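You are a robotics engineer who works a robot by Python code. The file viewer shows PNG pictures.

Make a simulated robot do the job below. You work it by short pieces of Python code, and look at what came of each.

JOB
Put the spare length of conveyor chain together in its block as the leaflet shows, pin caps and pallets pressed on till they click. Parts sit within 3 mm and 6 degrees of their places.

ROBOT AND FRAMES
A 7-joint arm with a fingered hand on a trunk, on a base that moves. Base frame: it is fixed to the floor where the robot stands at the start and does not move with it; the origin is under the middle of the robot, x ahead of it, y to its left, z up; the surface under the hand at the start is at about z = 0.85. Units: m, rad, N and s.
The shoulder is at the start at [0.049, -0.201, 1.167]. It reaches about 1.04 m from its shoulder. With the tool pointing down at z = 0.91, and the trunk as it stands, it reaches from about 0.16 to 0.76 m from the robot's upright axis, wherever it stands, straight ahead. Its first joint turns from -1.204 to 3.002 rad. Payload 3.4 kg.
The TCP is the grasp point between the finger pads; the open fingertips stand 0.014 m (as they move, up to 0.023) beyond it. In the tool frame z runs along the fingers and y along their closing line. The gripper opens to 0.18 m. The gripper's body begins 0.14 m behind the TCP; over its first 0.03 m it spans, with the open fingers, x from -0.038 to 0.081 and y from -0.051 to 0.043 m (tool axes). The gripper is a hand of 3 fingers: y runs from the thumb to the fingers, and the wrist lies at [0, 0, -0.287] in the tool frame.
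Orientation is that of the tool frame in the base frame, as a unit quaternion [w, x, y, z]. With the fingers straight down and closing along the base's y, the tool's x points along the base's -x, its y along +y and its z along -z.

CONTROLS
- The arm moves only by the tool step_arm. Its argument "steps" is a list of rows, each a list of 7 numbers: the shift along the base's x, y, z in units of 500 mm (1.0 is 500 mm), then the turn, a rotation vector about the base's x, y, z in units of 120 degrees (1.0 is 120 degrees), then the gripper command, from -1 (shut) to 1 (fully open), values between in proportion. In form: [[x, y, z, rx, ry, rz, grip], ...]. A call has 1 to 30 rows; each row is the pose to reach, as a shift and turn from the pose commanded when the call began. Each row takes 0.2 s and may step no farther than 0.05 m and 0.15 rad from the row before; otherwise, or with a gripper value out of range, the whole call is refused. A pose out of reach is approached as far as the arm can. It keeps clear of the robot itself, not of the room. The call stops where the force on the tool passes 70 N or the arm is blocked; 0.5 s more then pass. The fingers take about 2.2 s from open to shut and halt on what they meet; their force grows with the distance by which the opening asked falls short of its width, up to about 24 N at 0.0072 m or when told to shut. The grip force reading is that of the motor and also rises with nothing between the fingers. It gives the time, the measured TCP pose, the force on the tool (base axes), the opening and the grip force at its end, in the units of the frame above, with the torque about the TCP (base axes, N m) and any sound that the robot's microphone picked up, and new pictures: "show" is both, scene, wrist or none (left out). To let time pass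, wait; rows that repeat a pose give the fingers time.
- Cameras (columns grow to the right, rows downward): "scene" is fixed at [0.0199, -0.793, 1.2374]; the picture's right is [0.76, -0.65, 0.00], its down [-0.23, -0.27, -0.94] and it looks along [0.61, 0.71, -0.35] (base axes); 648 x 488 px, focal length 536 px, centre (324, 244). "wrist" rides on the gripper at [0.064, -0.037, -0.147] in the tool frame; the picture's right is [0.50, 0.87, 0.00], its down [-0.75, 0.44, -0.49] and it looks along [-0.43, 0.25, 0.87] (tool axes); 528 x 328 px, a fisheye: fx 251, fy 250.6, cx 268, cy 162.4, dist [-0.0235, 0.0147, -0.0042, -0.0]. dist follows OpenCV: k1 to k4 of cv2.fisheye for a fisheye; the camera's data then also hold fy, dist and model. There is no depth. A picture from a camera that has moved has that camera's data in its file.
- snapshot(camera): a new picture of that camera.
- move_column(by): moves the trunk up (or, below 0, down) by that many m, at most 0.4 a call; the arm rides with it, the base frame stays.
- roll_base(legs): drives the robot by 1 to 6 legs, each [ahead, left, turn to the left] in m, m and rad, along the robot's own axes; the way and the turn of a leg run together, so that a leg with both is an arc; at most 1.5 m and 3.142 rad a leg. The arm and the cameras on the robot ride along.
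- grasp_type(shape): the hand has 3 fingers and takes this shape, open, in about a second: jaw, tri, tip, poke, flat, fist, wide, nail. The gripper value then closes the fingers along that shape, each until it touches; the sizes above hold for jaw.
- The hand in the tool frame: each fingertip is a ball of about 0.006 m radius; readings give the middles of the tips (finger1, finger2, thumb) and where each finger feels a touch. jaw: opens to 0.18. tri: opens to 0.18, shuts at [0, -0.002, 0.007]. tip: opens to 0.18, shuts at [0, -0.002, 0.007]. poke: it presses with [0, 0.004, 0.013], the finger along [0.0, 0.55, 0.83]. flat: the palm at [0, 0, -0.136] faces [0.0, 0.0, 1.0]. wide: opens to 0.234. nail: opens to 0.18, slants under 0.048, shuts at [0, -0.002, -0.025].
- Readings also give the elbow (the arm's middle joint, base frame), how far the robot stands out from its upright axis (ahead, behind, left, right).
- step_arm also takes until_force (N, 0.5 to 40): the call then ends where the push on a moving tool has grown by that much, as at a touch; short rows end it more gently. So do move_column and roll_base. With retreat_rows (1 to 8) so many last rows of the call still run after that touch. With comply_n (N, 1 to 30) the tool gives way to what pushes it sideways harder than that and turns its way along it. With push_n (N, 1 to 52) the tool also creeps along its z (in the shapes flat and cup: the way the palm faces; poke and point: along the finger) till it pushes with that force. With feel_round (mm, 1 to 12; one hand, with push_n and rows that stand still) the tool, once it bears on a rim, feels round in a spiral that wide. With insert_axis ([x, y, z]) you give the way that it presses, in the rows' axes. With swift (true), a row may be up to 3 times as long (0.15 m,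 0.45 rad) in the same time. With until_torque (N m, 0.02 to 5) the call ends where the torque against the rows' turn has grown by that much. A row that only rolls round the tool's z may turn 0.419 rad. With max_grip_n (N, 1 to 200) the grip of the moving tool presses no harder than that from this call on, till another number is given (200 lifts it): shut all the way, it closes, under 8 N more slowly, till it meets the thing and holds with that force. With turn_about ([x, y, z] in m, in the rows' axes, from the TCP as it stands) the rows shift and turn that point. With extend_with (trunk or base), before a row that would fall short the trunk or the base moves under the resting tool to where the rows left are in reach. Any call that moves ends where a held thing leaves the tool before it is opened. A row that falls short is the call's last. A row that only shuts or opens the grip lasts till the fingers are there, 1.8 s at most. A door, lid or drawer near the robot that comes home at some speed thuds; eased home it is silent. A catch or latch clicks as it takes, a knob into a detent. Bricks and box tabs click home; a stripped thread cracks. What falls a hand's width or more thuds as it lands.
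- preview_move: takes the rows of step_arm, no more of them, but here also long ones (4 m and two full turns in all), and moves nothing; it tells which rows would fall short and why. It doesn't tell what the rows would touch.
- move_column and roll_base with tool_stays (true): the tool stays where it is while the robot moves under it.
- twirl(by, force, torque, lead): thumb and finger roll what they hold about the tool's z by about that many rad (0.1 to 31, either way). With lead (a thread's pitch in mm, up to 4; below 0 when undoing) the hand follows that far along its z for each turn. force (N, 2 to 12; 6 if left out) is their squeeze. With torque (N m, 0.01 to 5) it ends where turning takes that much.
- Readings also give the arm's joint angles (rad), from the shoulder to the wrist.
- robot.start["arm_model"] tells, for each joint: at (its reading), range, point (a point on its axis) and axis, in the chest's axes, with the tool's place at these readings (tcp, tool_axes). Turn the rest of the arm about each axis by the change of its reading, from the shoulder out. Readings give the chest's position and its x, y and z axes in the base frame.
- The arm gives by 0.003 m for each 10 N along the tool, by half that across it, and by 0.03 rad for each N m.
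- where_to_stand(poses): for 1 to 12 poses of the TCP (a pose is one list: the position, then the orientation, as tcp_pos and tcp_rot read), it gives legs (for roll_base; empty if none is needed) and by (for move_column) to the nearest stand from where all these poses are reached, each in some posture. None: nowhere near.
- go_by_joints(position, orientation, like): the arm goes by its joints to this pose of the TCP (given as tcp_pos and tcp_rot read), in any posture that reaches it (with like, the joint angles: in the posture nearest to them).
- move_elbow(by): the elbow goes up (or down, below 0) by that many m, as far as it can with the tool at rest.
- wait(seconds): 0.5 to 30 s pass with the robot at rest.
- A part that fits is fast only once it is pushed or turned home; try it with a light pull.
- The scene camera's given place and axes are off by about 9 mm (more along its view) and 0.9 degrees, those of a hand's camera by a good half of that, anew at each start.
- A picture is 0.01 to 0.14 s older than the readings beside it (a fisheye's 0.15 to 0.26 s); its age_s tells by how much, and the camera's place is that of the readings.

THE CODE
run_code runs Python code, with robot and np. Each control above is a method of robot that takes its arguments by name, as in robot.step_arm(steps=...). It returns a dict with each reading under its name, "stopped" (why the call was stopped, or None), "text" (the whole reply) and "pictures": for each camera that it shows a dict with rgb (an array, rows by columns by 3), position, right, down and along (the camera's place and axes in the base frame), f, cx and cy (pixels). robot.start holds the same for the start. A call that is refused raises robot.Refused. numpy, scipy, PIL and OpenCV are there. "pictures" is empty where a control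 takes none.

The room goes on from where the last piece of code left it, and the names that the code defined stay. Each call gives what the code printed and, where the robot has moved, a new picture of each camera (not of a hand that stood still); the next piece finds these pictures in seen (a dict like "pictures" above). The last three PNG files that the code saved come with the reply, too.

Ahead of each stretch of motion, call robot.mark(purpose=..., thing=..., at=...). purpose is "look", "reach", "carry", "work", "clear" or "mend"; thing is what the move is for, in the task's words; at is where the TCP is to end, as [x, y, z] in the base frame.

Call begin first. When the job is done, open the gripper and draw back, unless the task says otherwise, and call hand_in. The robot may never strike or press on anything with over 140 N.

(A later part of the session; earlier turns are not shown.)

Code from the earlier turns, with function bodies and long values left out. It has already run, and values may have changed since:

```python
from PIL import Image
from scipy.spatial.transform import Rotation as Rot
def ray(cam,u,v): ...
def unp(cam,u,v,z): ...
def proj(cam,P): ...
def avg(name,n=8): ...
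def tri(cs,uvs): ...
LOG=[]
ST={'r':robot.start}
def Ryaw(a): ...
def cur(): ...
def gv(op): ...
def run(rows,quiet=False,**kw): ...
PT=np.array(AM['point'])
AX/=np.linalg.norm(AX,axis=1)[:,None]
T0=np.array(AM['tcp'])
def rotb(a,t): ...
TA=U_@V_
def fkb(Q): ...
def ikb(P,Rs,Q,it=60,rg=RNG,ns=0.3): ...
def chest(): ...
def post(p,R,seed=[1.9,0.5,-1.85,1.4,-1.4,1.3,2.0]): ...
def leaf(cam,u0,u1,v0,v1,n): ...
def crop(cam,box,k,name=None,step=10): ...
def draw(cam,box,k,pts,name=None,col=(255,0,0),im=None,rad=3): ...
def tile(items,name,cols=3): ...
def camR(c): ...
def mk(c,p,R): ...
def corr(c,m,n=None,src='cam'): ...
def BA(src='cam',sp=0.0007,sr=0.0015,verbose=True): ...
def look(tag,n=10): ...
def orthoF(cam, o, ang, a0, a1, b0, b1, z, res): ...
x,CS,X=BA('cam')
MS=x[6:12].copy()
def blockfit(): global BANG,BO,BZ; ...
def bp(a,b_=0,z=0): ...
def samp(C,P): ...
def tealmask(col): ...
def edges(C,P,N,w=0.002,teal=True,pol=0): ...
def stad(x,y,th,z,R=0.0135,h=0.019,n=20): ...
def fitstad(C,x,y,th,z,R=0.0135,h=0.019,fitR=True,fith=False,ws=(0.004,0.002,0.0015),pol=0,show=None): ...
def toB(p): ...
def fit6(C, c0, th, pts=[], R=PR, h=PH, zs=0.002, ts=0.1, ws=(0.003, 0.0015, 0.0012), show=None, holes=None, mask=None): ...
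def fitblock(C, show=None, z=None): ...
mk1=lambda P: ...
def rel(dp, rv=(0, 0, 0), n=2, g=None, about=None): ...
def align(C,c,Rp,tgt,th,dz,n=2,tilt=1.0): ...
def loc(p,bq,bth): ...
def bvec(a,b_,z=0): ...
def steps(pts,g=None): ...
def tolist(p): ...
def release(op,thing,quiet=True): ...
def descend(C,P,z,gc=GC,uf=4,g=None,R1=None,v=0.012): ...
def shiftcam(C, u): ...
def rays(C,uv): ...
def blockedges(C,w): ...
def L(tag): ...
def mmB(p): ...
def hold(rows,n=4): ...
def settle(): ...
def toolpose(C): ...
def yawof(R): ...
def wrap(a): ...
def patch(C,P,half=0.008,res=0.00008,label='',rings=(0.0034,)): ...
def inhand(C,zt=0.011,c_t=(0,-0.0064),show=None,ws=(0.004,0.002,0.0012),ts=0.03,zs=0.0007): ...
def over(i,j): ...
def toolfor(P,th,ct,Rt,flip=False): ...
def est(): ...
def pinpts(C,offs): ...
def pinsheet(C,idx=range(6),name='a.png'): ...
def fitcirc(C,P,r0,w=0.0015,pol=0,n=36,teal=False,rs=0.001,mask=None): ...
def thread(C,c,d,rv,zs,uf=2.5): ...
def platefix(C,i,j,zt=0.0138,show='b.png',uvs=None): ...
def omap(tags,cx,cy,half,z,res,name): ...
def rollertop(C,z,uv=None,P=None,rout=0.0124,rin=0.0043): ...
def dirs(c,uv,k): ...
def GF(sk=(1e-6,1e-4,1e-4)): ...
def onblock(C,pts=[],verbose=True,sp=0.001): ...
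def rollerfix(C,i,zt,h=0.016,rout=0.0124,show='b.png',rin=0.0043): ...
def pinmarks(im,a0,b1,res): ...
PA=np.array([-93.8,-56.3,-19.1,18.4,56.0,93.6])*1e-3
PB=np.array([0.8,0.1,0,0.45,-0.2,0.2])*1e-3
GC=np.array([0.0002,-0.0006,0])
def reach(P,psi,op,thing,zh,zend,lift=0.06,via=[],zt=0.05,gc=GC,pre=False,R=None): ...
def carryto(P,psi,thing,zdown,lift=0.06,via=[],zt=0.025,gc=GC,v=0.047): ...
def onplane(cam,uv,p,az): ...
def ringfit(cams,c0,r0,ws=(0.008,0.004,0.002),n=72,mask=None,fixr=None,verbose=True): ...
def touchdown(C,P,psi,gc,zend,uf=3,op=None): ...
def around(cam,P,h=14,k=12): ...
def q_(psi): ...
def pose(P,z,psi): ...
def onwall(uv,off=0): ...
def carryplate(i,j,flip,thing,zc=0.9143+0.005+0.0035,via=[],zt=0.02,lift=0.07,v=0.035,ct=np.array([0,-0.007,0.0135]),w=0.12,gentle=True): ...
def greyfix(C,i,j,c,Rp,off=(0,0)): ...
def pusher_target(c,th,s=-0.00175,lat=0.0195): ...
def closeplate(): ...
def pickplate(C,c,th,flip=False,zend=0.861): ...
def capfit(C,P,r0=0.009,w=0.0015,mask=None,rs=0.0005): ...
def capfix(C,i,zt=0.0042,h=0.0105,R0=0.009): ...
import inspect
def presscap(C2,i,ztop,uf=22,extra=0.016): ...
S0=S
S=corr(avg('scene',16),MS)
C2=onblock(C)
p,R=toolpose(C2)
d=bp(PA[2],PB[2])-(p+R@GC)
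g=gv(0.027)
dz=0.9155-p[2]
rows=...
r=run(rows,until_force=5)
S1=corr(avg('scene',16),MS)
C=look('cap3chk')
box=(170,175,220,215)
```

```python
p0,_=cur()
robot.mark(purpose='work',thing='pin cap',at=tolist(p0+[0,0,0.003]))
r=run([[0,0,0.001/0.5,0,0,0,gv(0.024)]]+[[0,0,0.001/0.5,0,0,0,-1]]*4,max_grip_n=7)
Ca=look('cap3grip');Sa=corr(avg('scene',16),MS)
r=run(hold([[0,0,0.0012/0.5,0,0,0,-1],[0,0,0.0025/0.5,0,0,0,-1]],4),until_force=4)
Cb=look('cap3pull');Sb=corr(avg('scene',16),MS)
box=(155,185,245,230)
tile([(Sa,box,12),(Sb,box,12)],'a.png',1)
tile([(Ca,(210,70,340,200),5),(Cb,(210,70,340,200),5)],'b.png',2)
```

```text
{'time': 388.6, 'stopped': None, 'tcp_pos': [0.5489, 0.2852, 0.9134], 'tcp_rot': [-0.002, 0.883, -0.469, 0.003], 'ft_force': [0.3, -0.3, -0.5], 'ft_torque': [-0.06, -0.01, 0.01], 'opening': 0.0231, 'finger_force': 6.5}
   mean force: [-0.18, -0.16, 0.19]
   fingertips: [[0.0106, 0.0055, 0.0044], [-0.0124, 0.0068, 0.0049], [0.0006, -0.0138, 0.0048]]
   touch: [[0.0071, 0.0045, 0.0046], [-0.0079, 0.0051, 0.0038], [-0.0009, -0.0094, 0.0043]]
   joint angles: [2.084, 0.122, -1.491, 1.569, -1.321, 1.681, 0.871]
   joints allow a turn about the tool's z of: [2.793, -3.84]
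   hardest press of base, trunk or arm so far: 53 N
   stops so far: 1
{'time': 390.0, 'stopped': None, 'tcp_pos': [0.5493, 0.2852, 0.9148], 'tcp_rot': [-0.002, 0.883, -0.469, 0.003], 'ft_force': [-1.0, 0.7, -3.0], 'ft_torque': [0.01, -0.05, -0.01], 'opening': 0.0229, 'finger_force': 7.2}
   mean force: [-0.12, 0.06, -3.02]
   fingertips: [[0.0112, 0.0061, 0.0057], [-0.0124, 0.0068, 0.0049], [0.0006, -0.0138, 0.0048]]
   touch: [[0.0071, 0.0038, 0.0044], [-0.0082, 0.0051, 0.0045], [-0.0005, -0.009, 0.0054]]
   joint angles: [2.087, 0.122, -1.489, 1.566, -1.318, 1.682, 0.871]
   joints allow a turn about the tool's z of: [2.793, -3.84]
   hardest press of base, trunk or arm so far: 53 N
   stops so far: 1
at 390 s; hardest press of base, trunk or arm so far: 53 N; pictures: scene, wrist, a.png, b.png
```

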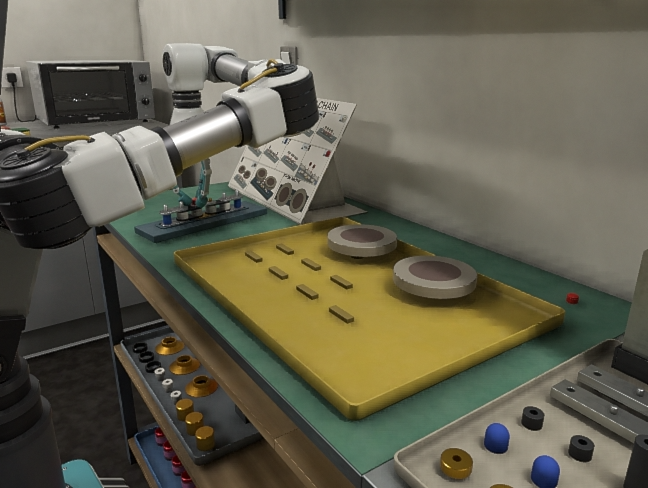

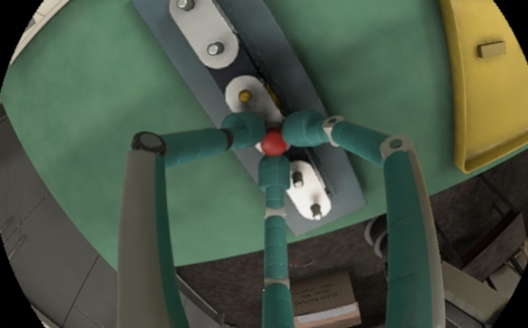

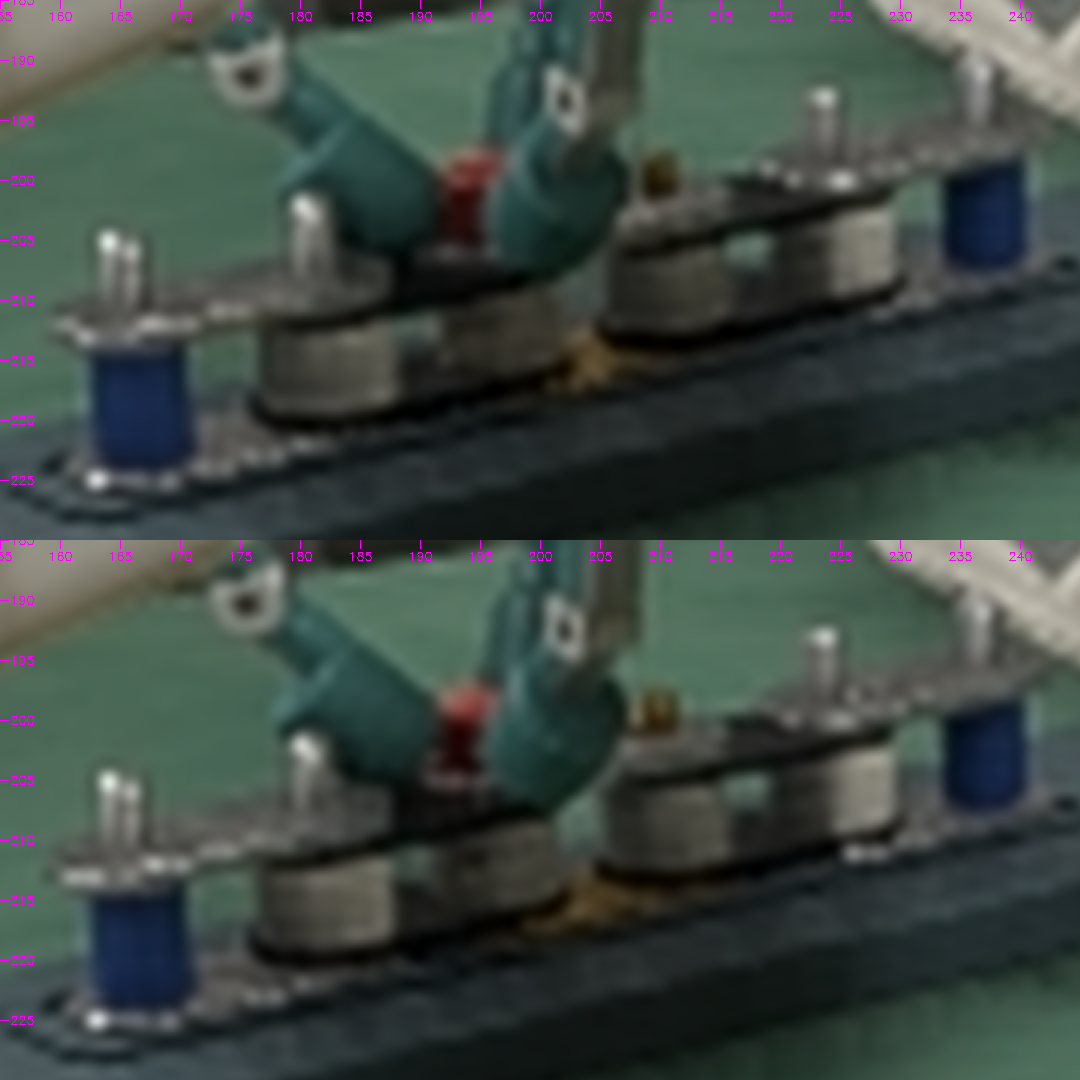

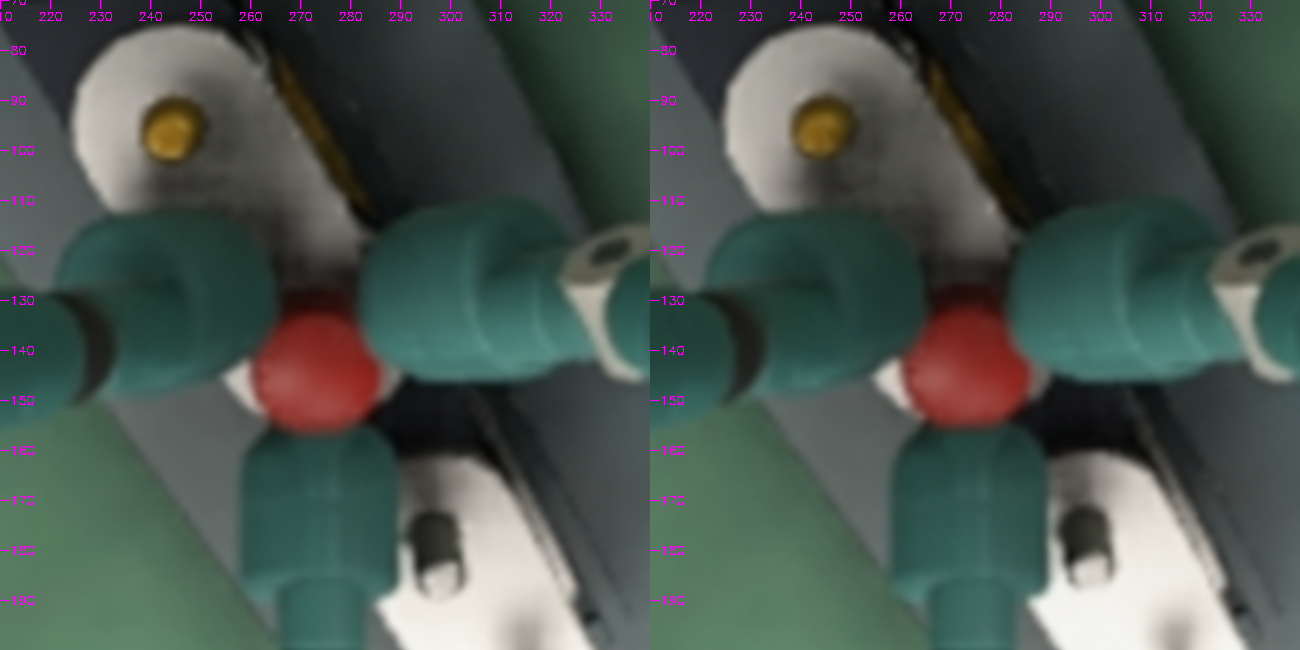

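```python
print(X['C2'])
def Rq(R):
    q=Rot.from_matrix(R).as_quat();return tolist([q[3],q[0],q[1],q[2]])
c2=np.array([0.832,-0.4548,0.865])
poses=[tolist(c2)+Rq(Ryaw(np.radians(22))),tolist(c2+[0,0,0.04])+Rq(Ryaw(np.radians(22))),tolist(bp(PA[3],0,0.92))+Rq(Ryaw(np.radians(64))),tolist(bp(-0.075,0,0.93))+Rq(Ryaw(np.radians(64))),tolist(bp(0.075,0,0.93))+Rq(Ryaw(np.radians(64)))]
print(robot.where_to_stand(poses=poses)['text'])
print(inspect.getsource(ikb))
for j in robot.start['arm_model']['joints'] if 'joints' in robot.start['arm_model'] else []: print(j)
q0=ST['r']['joint_angles'] if 'joint_angles' in ST['r'] else None
print([k for k in ST['r'].keys()])
for dy in (0.08,0.10,0.12,0.14):
    print(dy)
    for nm,P,psi in (('cap',c2,22),('cap+4',c2+[0,0,0.04],22),('pin4',bp(PA[3],0,0.92),64),('pal near',bp(-0.075,0,0.93),64),('pal near hi',bp(-0.075,0,0.97),64),('pal far',bp(0.075,0,0.93),64)):
        Q,e,el=post(P+[0,dy,0],Ryaw(np.radians(psi)));print('  ',nm,Q.round(2),np.round(e,4),(el-[0,dy,0]).round(3))
```

```text
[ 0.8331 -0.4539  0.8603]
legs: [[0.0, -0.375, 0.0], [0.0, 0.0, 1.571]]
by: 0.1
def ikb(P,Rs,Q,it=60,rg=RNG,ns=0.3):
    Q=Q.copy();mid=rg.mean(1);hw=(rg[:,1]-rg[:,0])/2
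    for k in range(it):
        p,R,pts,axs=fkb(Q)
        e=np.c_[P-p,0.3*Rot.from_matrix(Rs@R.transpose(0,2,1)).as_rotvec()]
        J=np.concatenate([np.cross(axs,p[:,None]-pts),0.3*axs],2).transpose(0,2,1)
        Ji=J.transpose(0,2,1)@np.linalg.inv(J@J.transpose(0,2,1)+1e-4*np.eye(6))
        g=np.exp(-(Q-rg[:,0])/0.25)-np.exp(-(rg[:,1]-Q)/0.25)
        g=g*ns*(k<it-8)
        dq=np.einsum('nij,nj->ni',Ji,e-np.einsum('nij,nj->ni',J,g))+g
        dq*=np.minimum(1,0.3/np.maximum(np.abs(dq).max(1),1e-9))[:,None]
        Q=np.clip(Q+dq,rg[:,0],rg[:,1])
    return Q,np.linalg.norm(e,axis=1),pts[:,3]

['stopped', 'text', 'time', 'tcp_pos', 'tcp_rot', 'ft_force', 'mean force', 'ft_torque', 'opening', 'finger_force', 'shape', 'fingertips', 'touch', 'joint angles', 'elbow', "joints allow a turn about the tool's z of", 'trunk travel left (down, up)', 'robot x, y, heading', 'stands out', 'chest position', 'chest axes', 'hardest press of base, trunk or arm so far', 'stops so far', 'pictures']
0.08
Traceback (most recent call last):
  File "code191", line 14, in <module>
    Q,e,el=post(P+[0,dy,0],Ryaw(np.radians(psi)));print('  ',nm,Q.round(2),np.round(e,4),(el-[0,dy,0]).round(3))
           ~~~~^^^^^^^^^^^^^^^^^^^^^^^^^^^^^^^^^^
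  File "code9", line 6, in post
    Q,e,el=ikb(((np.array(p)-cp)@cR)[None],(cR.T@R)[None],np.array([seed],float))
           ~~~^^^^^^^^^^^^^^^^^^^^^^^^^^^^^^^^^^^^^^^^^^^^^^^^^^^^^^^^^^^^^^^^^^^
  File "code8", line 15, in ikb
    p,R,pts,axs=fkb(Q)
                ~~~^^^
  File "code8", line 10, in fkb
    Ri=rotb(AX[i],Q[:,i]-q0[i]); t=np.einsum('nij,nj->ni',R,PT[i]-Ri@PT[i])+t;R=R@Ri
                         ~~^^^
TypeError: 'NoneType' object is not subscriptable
at 390 s; hardest press of base, trunk or arm so far: 53 N; pictures: scene, wrist
```

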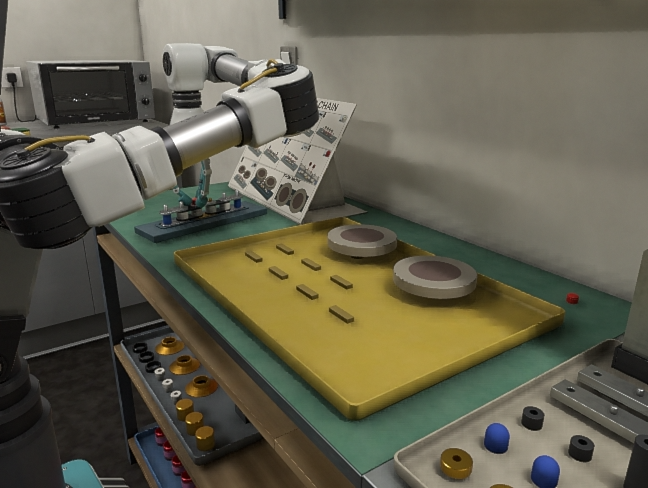

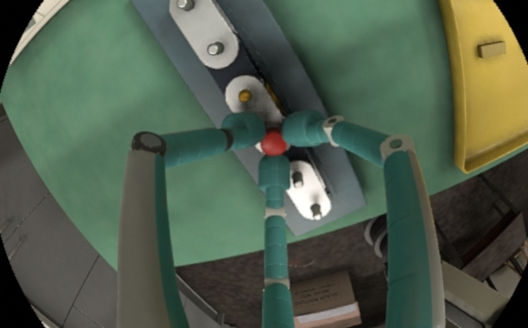

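```python
am=robot.start['arm_model']
q0=np.array(am['at'])
print(PT.shape,AX.shape,T0,TA.shape)
pp,RR,_,_=fkb(np.array([ST['r']['joint angles']]));cp,cR=chest();print(cp+cR@pp[0],cur()[0])
for dy in (0.08,0.10,0.12,0.14):
    print(dy)
    for nm,P,psi in (('cap',c2,22),('cap+4',c2+[0,0,0.04],22),('pin4',bp(PA[3],0,0.92),64),('pal near',bp(-0.075,0,0.93),64),('pal near hi',bp(-0.075,0,0.97),64),('pal far',bp(0.075,0,0.93),64),('pal far hi',bp(0.075,0,0.97),64)):
        Q,e,el=post(P+[0,dy,0],Ryaw(np.radians(psi)));print('  ',nm,Q.round(2),np.round(e,4),(el-[0,dy,0]).round(3))
```

```text
(7, 3) (7, 3) [ 0.3545 -0.3435 -0.0007] (3, 3)
[0.548  0.2924 0.9168] [0.5493 0.2852 0.9148]
0.08
   cap [ 1.98  0.55 -1.78  0.03 -1.44  1.7   0.64] 0.0134 [ 0.514 -0.3    1.101]
   cap+4 [ 2.03  0.48 -1.75  0.03 -1.51  1.76  0.56] 0.0766 [ 0.523 -0.274  1.121]
   pin4 [ 2.26 -0.08 -1.75  1.25 -1.09  1.52  1.73] 0.0 [ 0.52  -0.063  1.212]
   pal near [ 2.33 -0.05 -1.69  1.52 -1.06  1.47  1.96] 0.0 [ 0.509 -0.075  1.237]
   pal near hi [ 2.4  -0.04 -1.67  1.47 -0.99  1.52  1.92] 0.0 [ 0.496 -0.076  1.259]
   pal far [ 2.25 -0.13 -1.78  1.02 -1.07  1.57  1.56] 0.0 [ 0.519 -0.043  1.203]
   pal far hi [ 2.31 -0.15 -1.8   0.97 -1.    1.61  1.52] 0.0 [ 0.508 -0.037  1.225]
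0.1
   cap [ 2.01  0.65 -1.81  0.28 -1.41  1.68  0.8 ] 0.0 [ 0.492 -0.355  1.108]
   cap+4 [ 2.05  0.57 -1.81  0.12 -1.43  1.75  0.72] 0.0 [ 0.505 -0.328  1.125]
   pin4 [ 2.26 -0.13 -1.75  1.19 -1.08  1.52  1.72] 0.0 [ 0.517 -0.063  1.209]
   pal near [ 2.33 -0.1  -1.69  1.46 -1.05  1.47  1.95] 0.0 [ 0.507 -0.076  1.235]
   pal near hi [ 2.4  -0.1  -1.67  1.41 -0.98  1.52  1.91] 0.0 [ 0.494 -0.076  1.258]
   pal far [ 2.24 -0.19 -1.78  0.95 -1.07  1.58  1.55] 0.0 [ 0.515 -0.041  1.198]
   pal far hi [ 2.31 -0.21 -1.8   0.89 -1.    1.63  1.51] 0.0 [ 0.503 -0.035  1.22 ]
0.12
   cap [ 2.03  0.69 -1.83  0.41 -1.39  1.67  0.89] 0.0 [ 0.484 -0.386  1.112]
   cap+4 [ 2.08  0.64 -1.85  0.31 -1.39  1.73  0.85] 0.0 [ 0.491 -0.37   1.13 ]
   pin4 [ 2.25 -0.19 -1.75  1.12 -1.08  1.53  1.71] 0.0 [ 0.513 -0.062  1.205]
   pal near [ 2.33 -0.15 -1.69  1.39 -1.04  1.48  1.94] 0.0 [ 0.503 -0.076  1.233]
   pal near hi [ 2.4  -0.15 -1.68  1.35 -0.97  1.52  1.9 ] 0.0 [ 0.49  -0.076  1.256]
   pal far [ 2.23 -0.25 -1.78  0.87 -1.07  1.59  1.54] 0.0 [ 0.51  -0.039  1.193]
   pal far hi [ 2.3  -0.27 -1.8   0.8  -0.99  1.64  1.49] 0.0 [ 0.498 -0.032  1.214]
0.14
   cap [ 2.04  0.7  -1.84  0.5  -1.38  1.66  0.97] 0.0 [ 0.48  -0.411  1.115]
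   cap+4 [ 2.1   0.66 -1.87  0.42 -1.36  1.72  0.93] 0.0 [ 0.484 -0.399  1.134]
   pin4 [ 2.25 -0.25 -1.75  1.04 -1.07  1.55  1.7 ] 0.0 [ 0.508 -0.061  1.2  ]
   pal near [ 2.33 -0.2  -1.69  1.33 -1.04  1.49  1.93] 0.0 [ 0.498 -0.076  1.231]
   pal near hi [ 2.4  -0.2  -1.68  1.28 -0.96  1.53  1.89] 0.0 [ 0.485 -0.076  1.254]
   pal far [ 2.22 -0.32 -1.79  0.77 -1.06  1.61  1.51] 0.0 [ 0.503 -0.035  1.187]
   pal far hi [ 2.29 -0.34 -1.81  0.7  -0.98  1.66  1.47] 0.0 [ 0.49  -0.027  1.207]
at 390 s; hardest press of base, trunk or arm so far: 53 N; pictures: none, as the robot has not moved
```

```python
p0,_=cur()
robot.mark(purpose='clear',thing='pin cap',at=tolist(p0+[0,0,0.045]))
g=gv(0.027)
rows=[[0,0,-0.0015/0.5,0,0,0,-1],[0,0,-0.003/0.5,0,0,0,-1],[0,0,-0.003/0.5,0,0,0,-1],[0,0,-0.003/0.5,0,0,0,g]]+[[0,0,z/0.5,0,0,0,g] for z in (0.003,0.018,0.036,0.045)]
r=run(rows)
Cc=look('cap3done');Sc=corr(avg('scene',16),MS)
robot.mark(purpose='reach',thing='pin cap',at=[0.833,-0.454,0.865])
r=robot.roll_base(legs=[[0,-0.12,0]]);ST['r']=r;print(r['text'])
tile([(S0,(155,185,245,230),12),(Sc,(155,185,245,230),12)],'a.png',1)
```

```text
{'time': 392.5, 'stopped': None, 'tcp_pos': [0.5501, 0.2831, 0.9602], 'tcp_rot': [-0.002, 0.883, -0.469, 0.003], 'ft_force': [0.4, 1.3, -0.2], 'ft_torque': [0.02, -0.01, -0.02], 'opening': 0.0254, 'finger_force': 0.1}
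   fingertips: [[0.0175, 0.0095, 0.007], [-0.0166, 0.0099, 0.007], [-0.0002, -0.0197, 0.0074]]
   joint angles: [2.143, 0.112, -1.445, 1.511, -1.269, 1.744, 0.848]
   joints allow a turn about the tool's z of: [2.793, -3.84]
   hardest press of base, trunk or arm so far: 53 N
   stops so far: 1
time: 394.3
tcp_pos: [0.5499, 0.166, 0.9613]
tcp_rot: [-0.003, 0.883, -0.469, 0.003]
ft_force: [0.5, 0.1, -0.8]
ft_torque: [0.05, 0.05, 0.04]
opening: 0.0254
finger_force: 0.0
shape: tip
fingertips: [[0.0175, 0.0095, 0.007], [-0.0166, 0.0099, 0.007], [-0.0002, -0.0197, 0.0074]]
joint angles: [2.145, 0.113, -1.443, 1.513, -1.267, 1.744, 0.848]
elbow: [0.5314, -0.181, 1.1776]
trunk travel left (down, up): [-0.165, 0.378]
robot x, y, heading: [0.0746, 0.0321, -0.006]
stands out: [0.58, 0.281, 0.266, 0.28]
chest position: [0.154, 0.0291, 1.0582]
chest axes: [[0.9678, -0.0022, -0.2518], [0.0028, 1.0, 0.0021], [0.2518, -0.0028, 0.9678]]
hardest press of base, trunk or arm so far: 53 N
stops so far: 1
at 394 s; hardest press of base, trunk or arm so far: 53 N; pictures: scene, wrist, a.png
```

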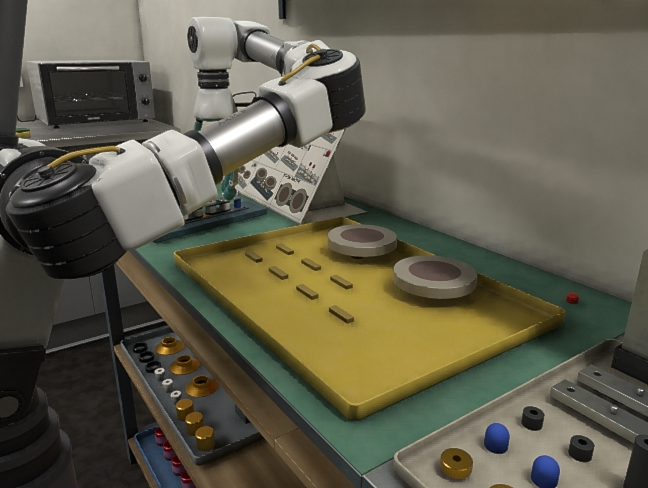

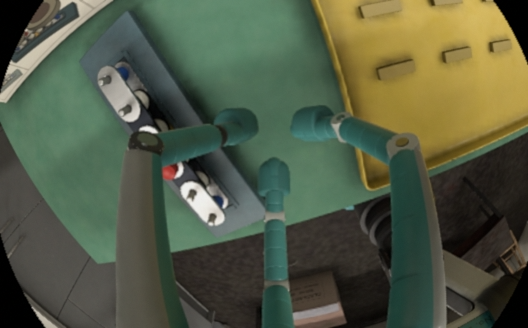

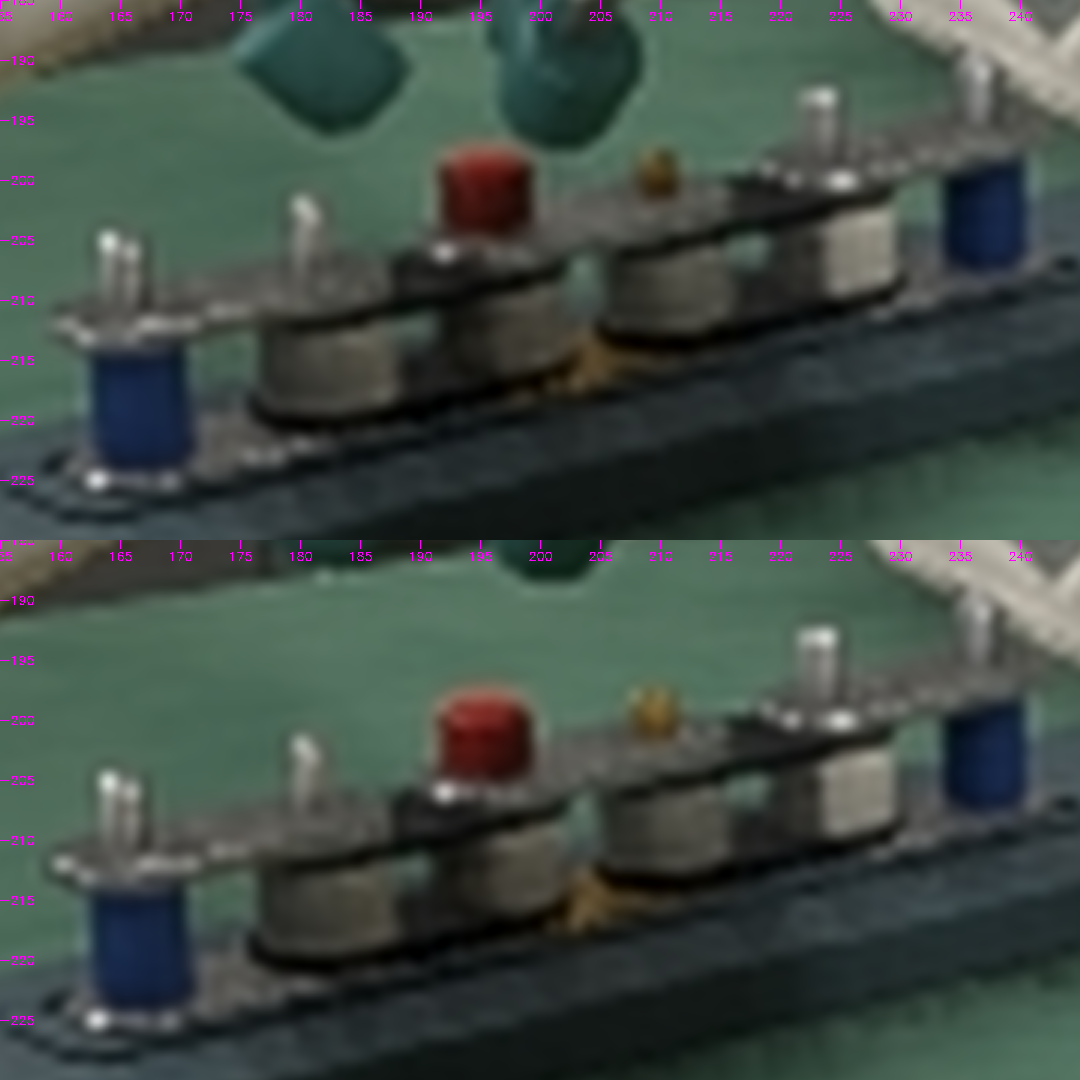

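```python
C=look('afterroll')
Image.fromarray(crop(C,(70,20,280,240),5)).save('a.png')
cands=[(c_['tag'],np.round(c_['tcp'],3)) for c_ in LOG if c_['tcp'][1]<-0.25];print(cands)
rows=reach(X['C2'],np.radians(22),0.028,'pin cap',0.895,0.866,lift=0,zt=0.035,pre=True)
print(robot.preview_move(steps=rows)['text'])
```

```text
[('start', array([ 0.386, -0.356,  1.128])), ('k2_pre', array([ 0.506, -0.363,  0.886])), ('k2_touch', array([ 0.507, -0.361,  0.869])), ('k2_lift', array([ 0.505, -0.361,  0.885])), ('k1_pre', array([ 0.511, -0.303,  0.888])), ('R2_pre', array([ 0.574, -0.345,  0.896])), ('R2_grip', array([ 0.576, -0.341,  0.871])), ('R3_pre', array([ 0.677, -0.439,  0.894])), ('R3_grip', array([ 0.674, -0.438,  0.873])), ('R4_pre', array([ 0.573, -0.505,  0.89 ])), ('R4_grip', array([ 0.57 , -0.507,  0.867])), ('k3_pre', array([ 0.395, -0.49 ,  0.891])), ('k3_slid', array([ 0.345, -0.484,  0.868])), ('k3_behind', array([ 0.425, -0.493,  0.874])), ('k3_pushed', array([ 0.382, -0.491,  0.866])), ('k3_pre2', array([ 0.346, -0.493,  0.882])), ('k3_grip', array([ 0.348, -0.493,  0.866])), ('k3_lift', array([ 0.348, -0.492,  0.873])), ('S2_pre', array([ 0.796, -0.396,  0.895])), ('S2_grip', array([ 0.789, -0.394,  0.871]))]
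17 every row is in reach
every row is in reach
fingertips at the last pose, as now bent (base frame): [[0.813, -0.451, 0.887], [0.844, -0.438, 0.887], [0.839, -0.472, 0.887]]
at 394 s; hardest press of base, trunk or arm so far: 53 N; pictures: scene, wrist, a.png
```

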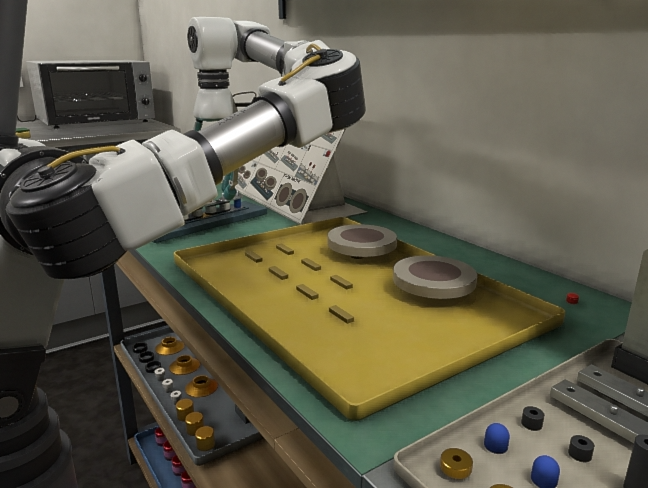

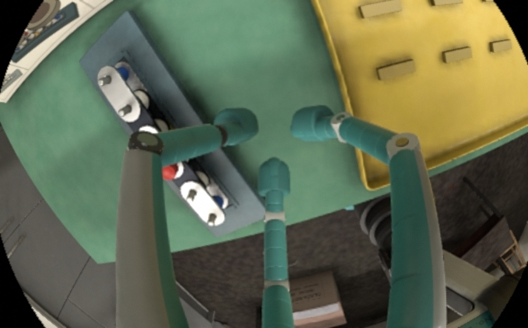

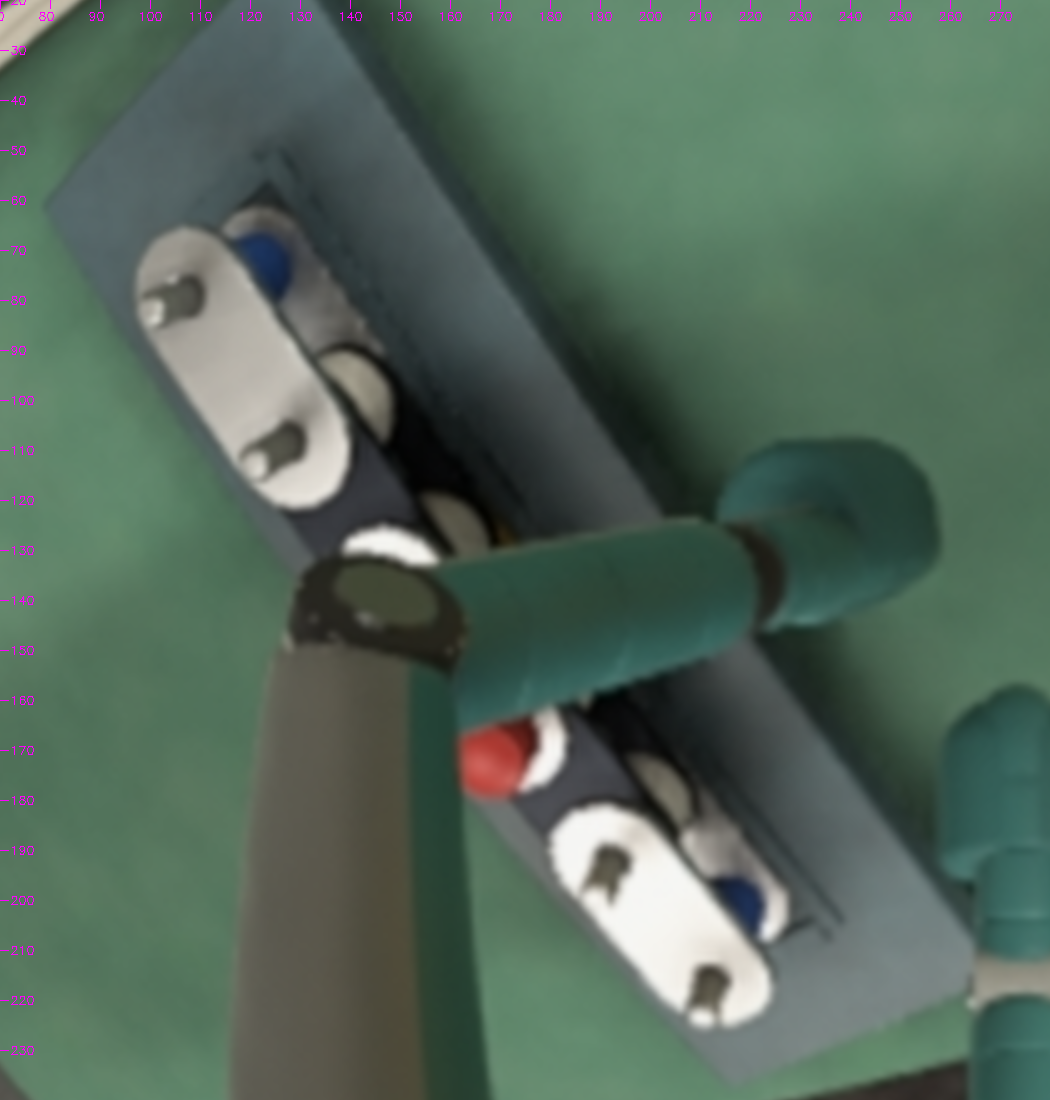

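```python
ims=[]
for t in ('S2_pre','R3_pre','R4_pre','start'):
    c_=L(t);print(t,np.round(c_['position'],3),np.round(c_['along'],2))
    ims.append(crop(c_,(0,0,528,328),1.6,step=50))
Image.fromarray(np.concatenate([np.concatenate(ims[:2],1),np.concatenate(ims[2:],1)],0)).save('a.png')
```

```text
S2_pre [ 0.84  -0.454  1.046] [-0.28  0.4  -0.87]
R3_pre [ 0.746 -0.441  1.045] [-0.48  0.04 -0.88]
R4_pre [ 0.645 -0.508  1.043] [-0.48  0.05 -0.88]
start [ 0.328 -0.395  1.281] [ 0.42  0.25 -0.87]
at 394 s; hardest press of base, trunk or arm so far: 53 N; pictures: a.png
```

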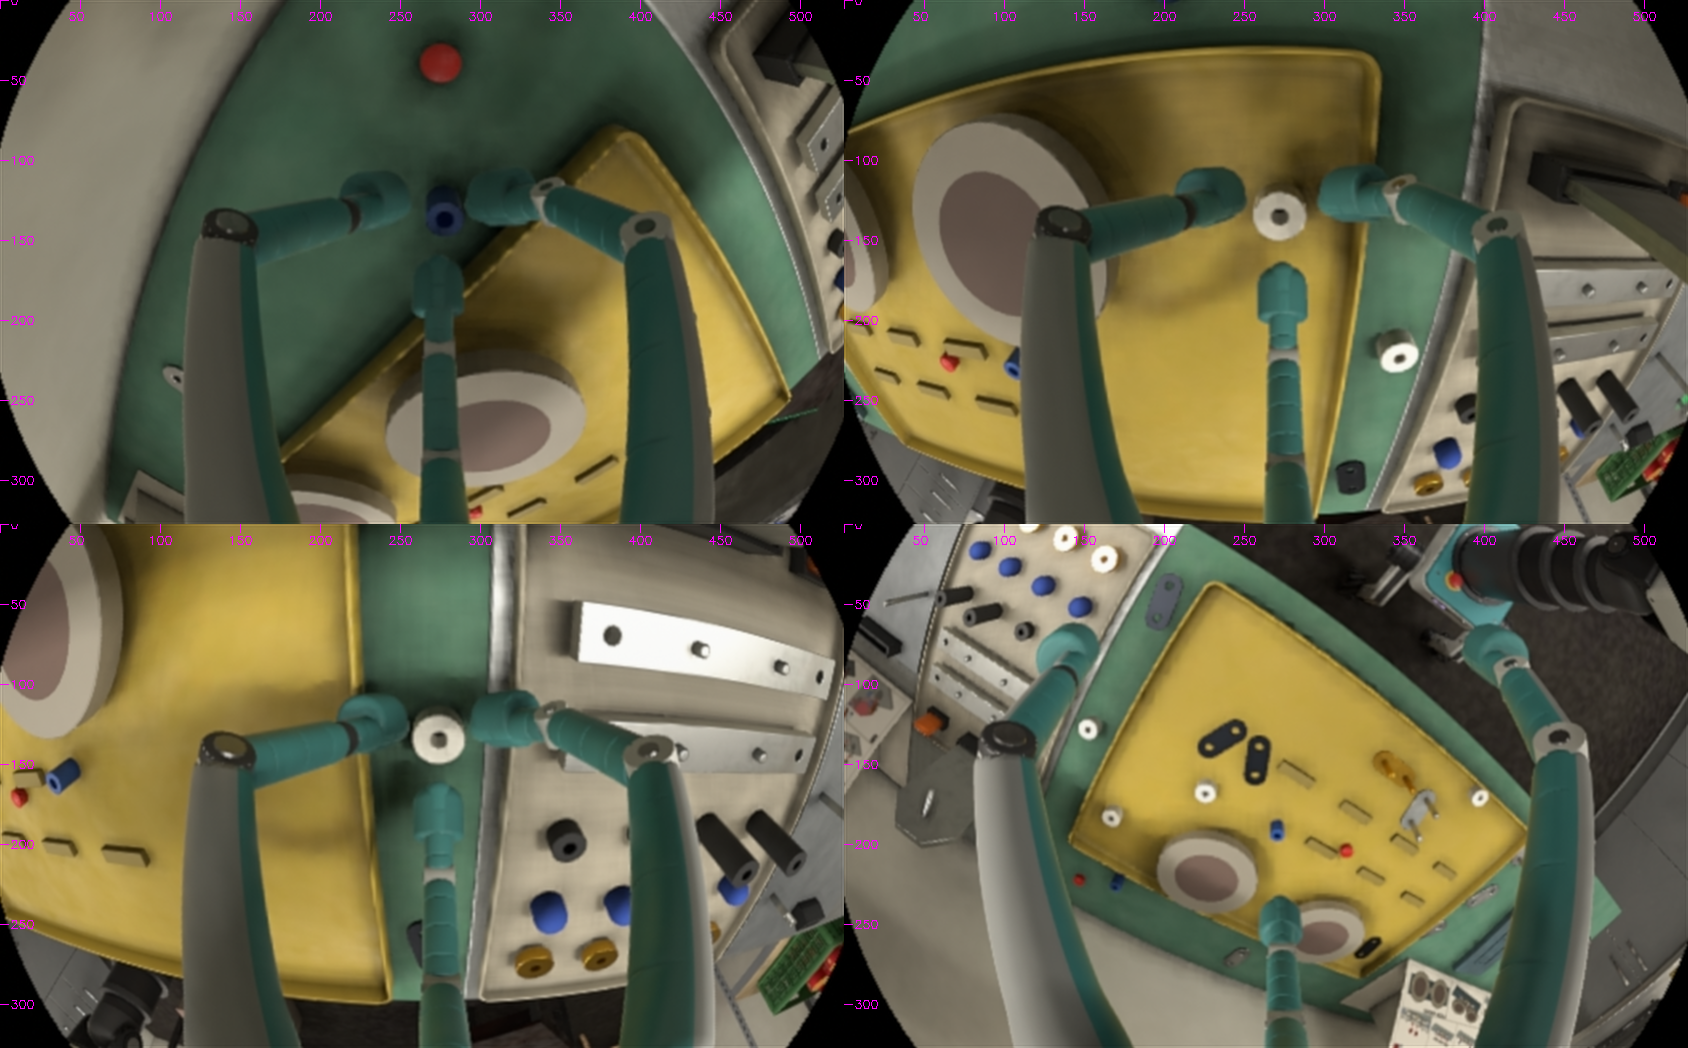

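```python
cs=L('start');c3=L('R3_pre');c2_=L('S2_pre')
tile([(cs,(10,100,150,230),5),(c3,(400,60,528,200),5),(S,(580,220,648,380),4)],'a.png',3)
```

```text
at 394 s; hardest press of base, trunk or arm so far: 53 N; pictures: none, as the robot has not moved
```

View a.png

```text
The path a.png is not an absolute path, it should start with `/`. Maybe you meant /a.png?
```

```python
tile([(cs,(10,100,150,230),4),(c3,(400,60,528,200),4),(S,(560,220,648,380),3.5)],'d.png',3)
print('ok')
```

```text
ok
at 394 s; hardest press of base, trunk or arm so far: 53 N; pictures: d.png
```

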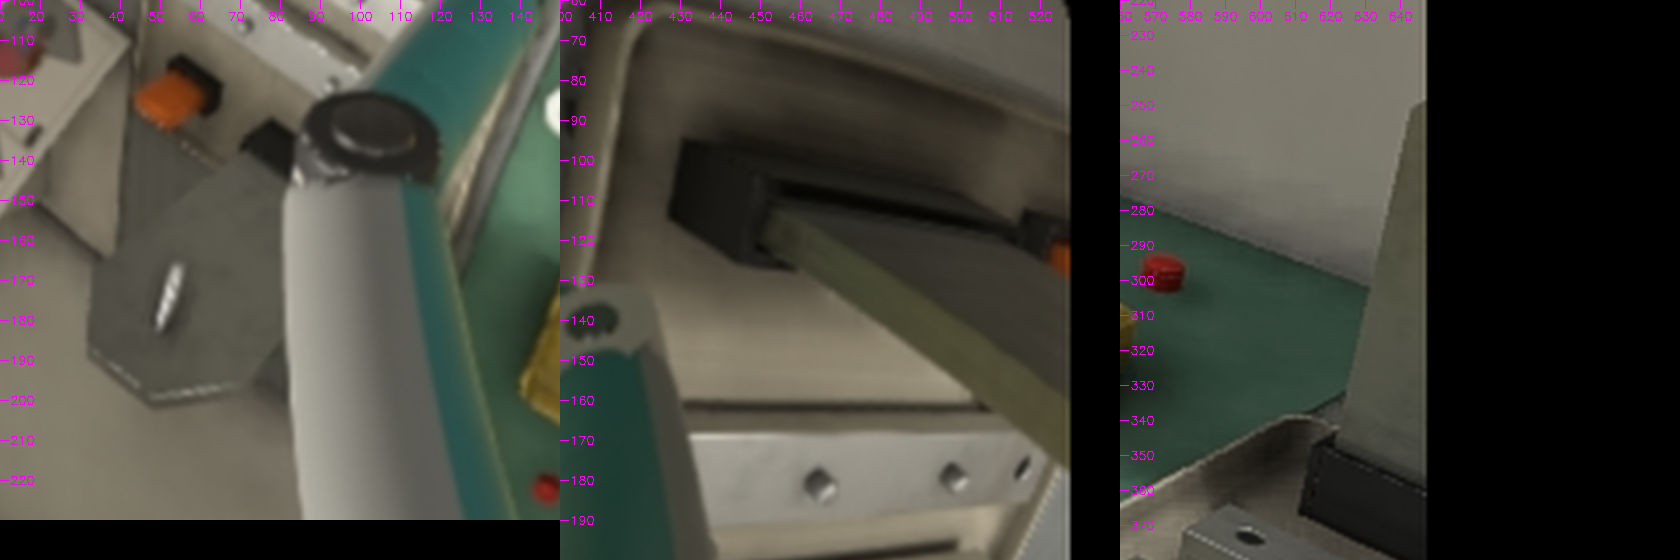

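```python
Pb,e=tri([c3,S],[(449,120),(622,346)]);print('foot',Pb.round(3),e)
Pt,e=tri([cs,S],[(68,197),(643,251)]);print('upper corner',Pt.round(3),e)
for uv in ((48,201),(33,188)):
    dd=ray(cs,*uv);t=(Pt[0]-0.004-cs['position'][0])/dd[0];print((cs['position']+t*dd).round(3))
# arm link points at the cap
Q,e,el=post(X['C2']+[0,0,0.005],Ryaw(np.radians(22)));pp,RR,pts,axs=fkb(Q[None]);cp,cR=chest();print(Q.round(2));print((cp+pts[0]@cR.T).round(3))
```

```text
foot [ 0.686 -0.587  0.884] [array([ 1.6, -0.5]), array([-1.3,  0.3])]
upper corner [ 0.687 -0.588  1.015] [array([ 0.9, -0.7]), array([ 1.5, -1.5])]
[ 0.683 -0.611  1.052]
[ 0.683 -0.654  1.048]
[ 2.02  0.67 -1.82  0.38 -1.39  1.67  0.88]
[[ 0.171 -0.091  1.055]
 [ 0.171 -0.166  1.055]
 [ 0.259 -0.238  1.073]
 [ 0.486 -0.381  1.112]
 [ 0.584 -0.445  1.129]
 [ 0.833 -0.454  1.153]
 [ 0.833 -0.454  1.098]]
at 394 s; hardest press of base, trunk or arm so far: 53 N; pictures: none, as the robot has not moved
```

```python
r=reach(X['C2'],np.radians(22),0.028,'pin cap',0.889,0.867,lift=0,zt=0.035)
C=look('C2_pre');S=corr(avg('scene'),MS)
Image.fromarray(crop(C,(210,70,340,190),8)).save('e.png')
p,R=toolpose(C);print(p,proj(C,X['C2']))
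```

```text
17 every row is in reach
{'time': 398.5, 'stopped': None, 'tcp_pos': [0.833, -0.4555, 0.8878], 'tcp_rot': [-0.001, -0.192, 0.981, -0.001], 'ft_force': [-0.5, 0.3, 0.9], 'ft_torque': [0.03, -0.01, 0.0], 'opening': 0.0265, 'finger_force': 0.1}
   mean force: [0.38, 0.02, -0.05]
   fingertips: [[0.0175, 0.0095, 0.007], [-0.0166, 0.0099, 0.007], [-0.0002, -0.0197, 0.0074]]
   joint angles: [2.039, 0.67, -1.662, 0.391, -1.552, 1.737, 0.899]
   joints allow a turn about the tool's z of: [2.094, -3.84]
   hardest press of base, trunk or arm so far: 53 N
   stops so far: 1
[ 0.8357 -0.455   0.8877] [276.5221 130.268 ]
at 399 s; hardest press of base, trunk or arm so far: 53 N; pictures: scene, wrist, e.png
```

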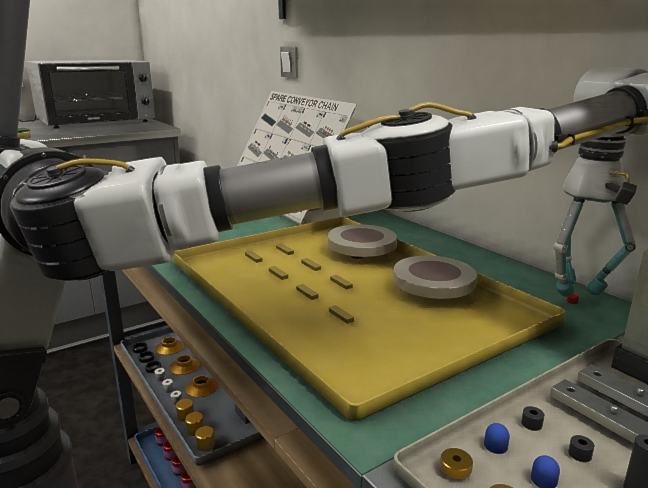

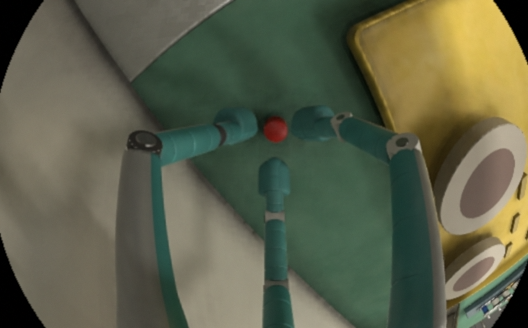

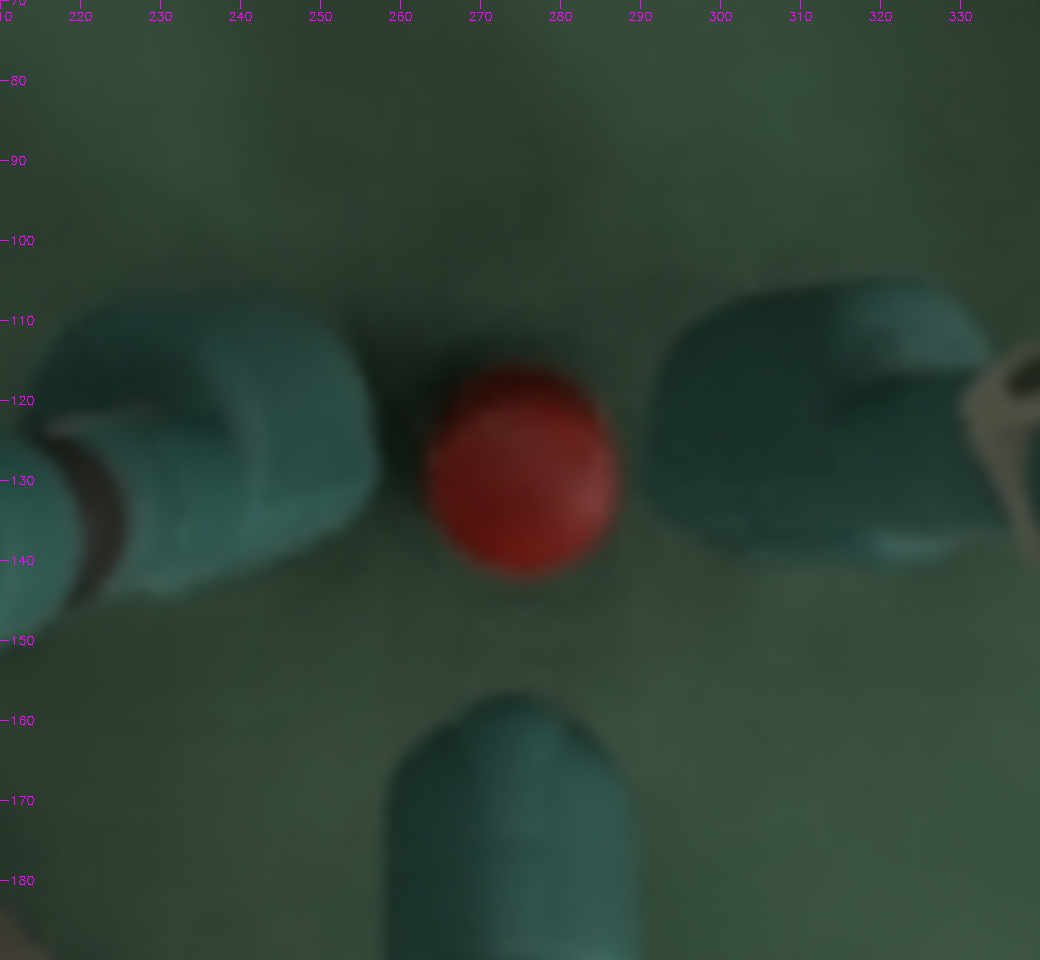

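```python
P=unp(C,275.2,130.7,0.861);print(P)
r=touchdown(C,P,np.radians(22),GC,0.8625,uf=2.5)
C=look('C2_touch')
p,R=toolpose(C);print(p,(R.T@(unp(C,275,143,0.861)-p)).round(4))
Image.fromarray(crop(C,(210,80,340,200),8)).save('e.png')
```

```text
[ 0.834  -0.4545  0.861 ]
lateral mm [-1.78  1.09  0.  ] turn [-0.13  0.1  -0.02] z 0.8877117676007971
{'time': 400.5, 'stopped': "stopped in row 6: the force on the tool changed by as much as was asked; the commanded pose now lies on the row's line, as far along as the tool got", 'tcp_pos': [0.8308, -0.4543, 0.8643], 'tcp_rot': [-0.003, -0.192, 0.981, -0.001], 'ft_force': [-0.5, -0.8, -0.2], 'ft_torque': [-0.01, 0.0, 0.01], 'opening': 0.0281, 'finger_force': 0.1}
   fingertips: [[0.0185, 0.0102, 0.007], [-0.0176, 0.0102, 0.0068], [-0.0002, -0.0197, 0.0074]]
   joint angles: [2.007, 0.702, -1.656, 0.461, -1.548, 1.71, 0.937]
   joints allow a turn about the tool's z of: [2.094, -3.84]
   hardest press of base, trunk or arm so far: 53 N
   stops so far: 1
   stopped in row 6: the force on the tool changed by as much as was asked; the commanded pose now lies on the row's line, as far along as the tool got
[ 0.8321 -0.4521  0.8655] [0.001  0.0004 0.0045]
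at 401 s; hardest press of base, trunk or arm so far: 53 N; pictures: scene, wrist, e.png
```

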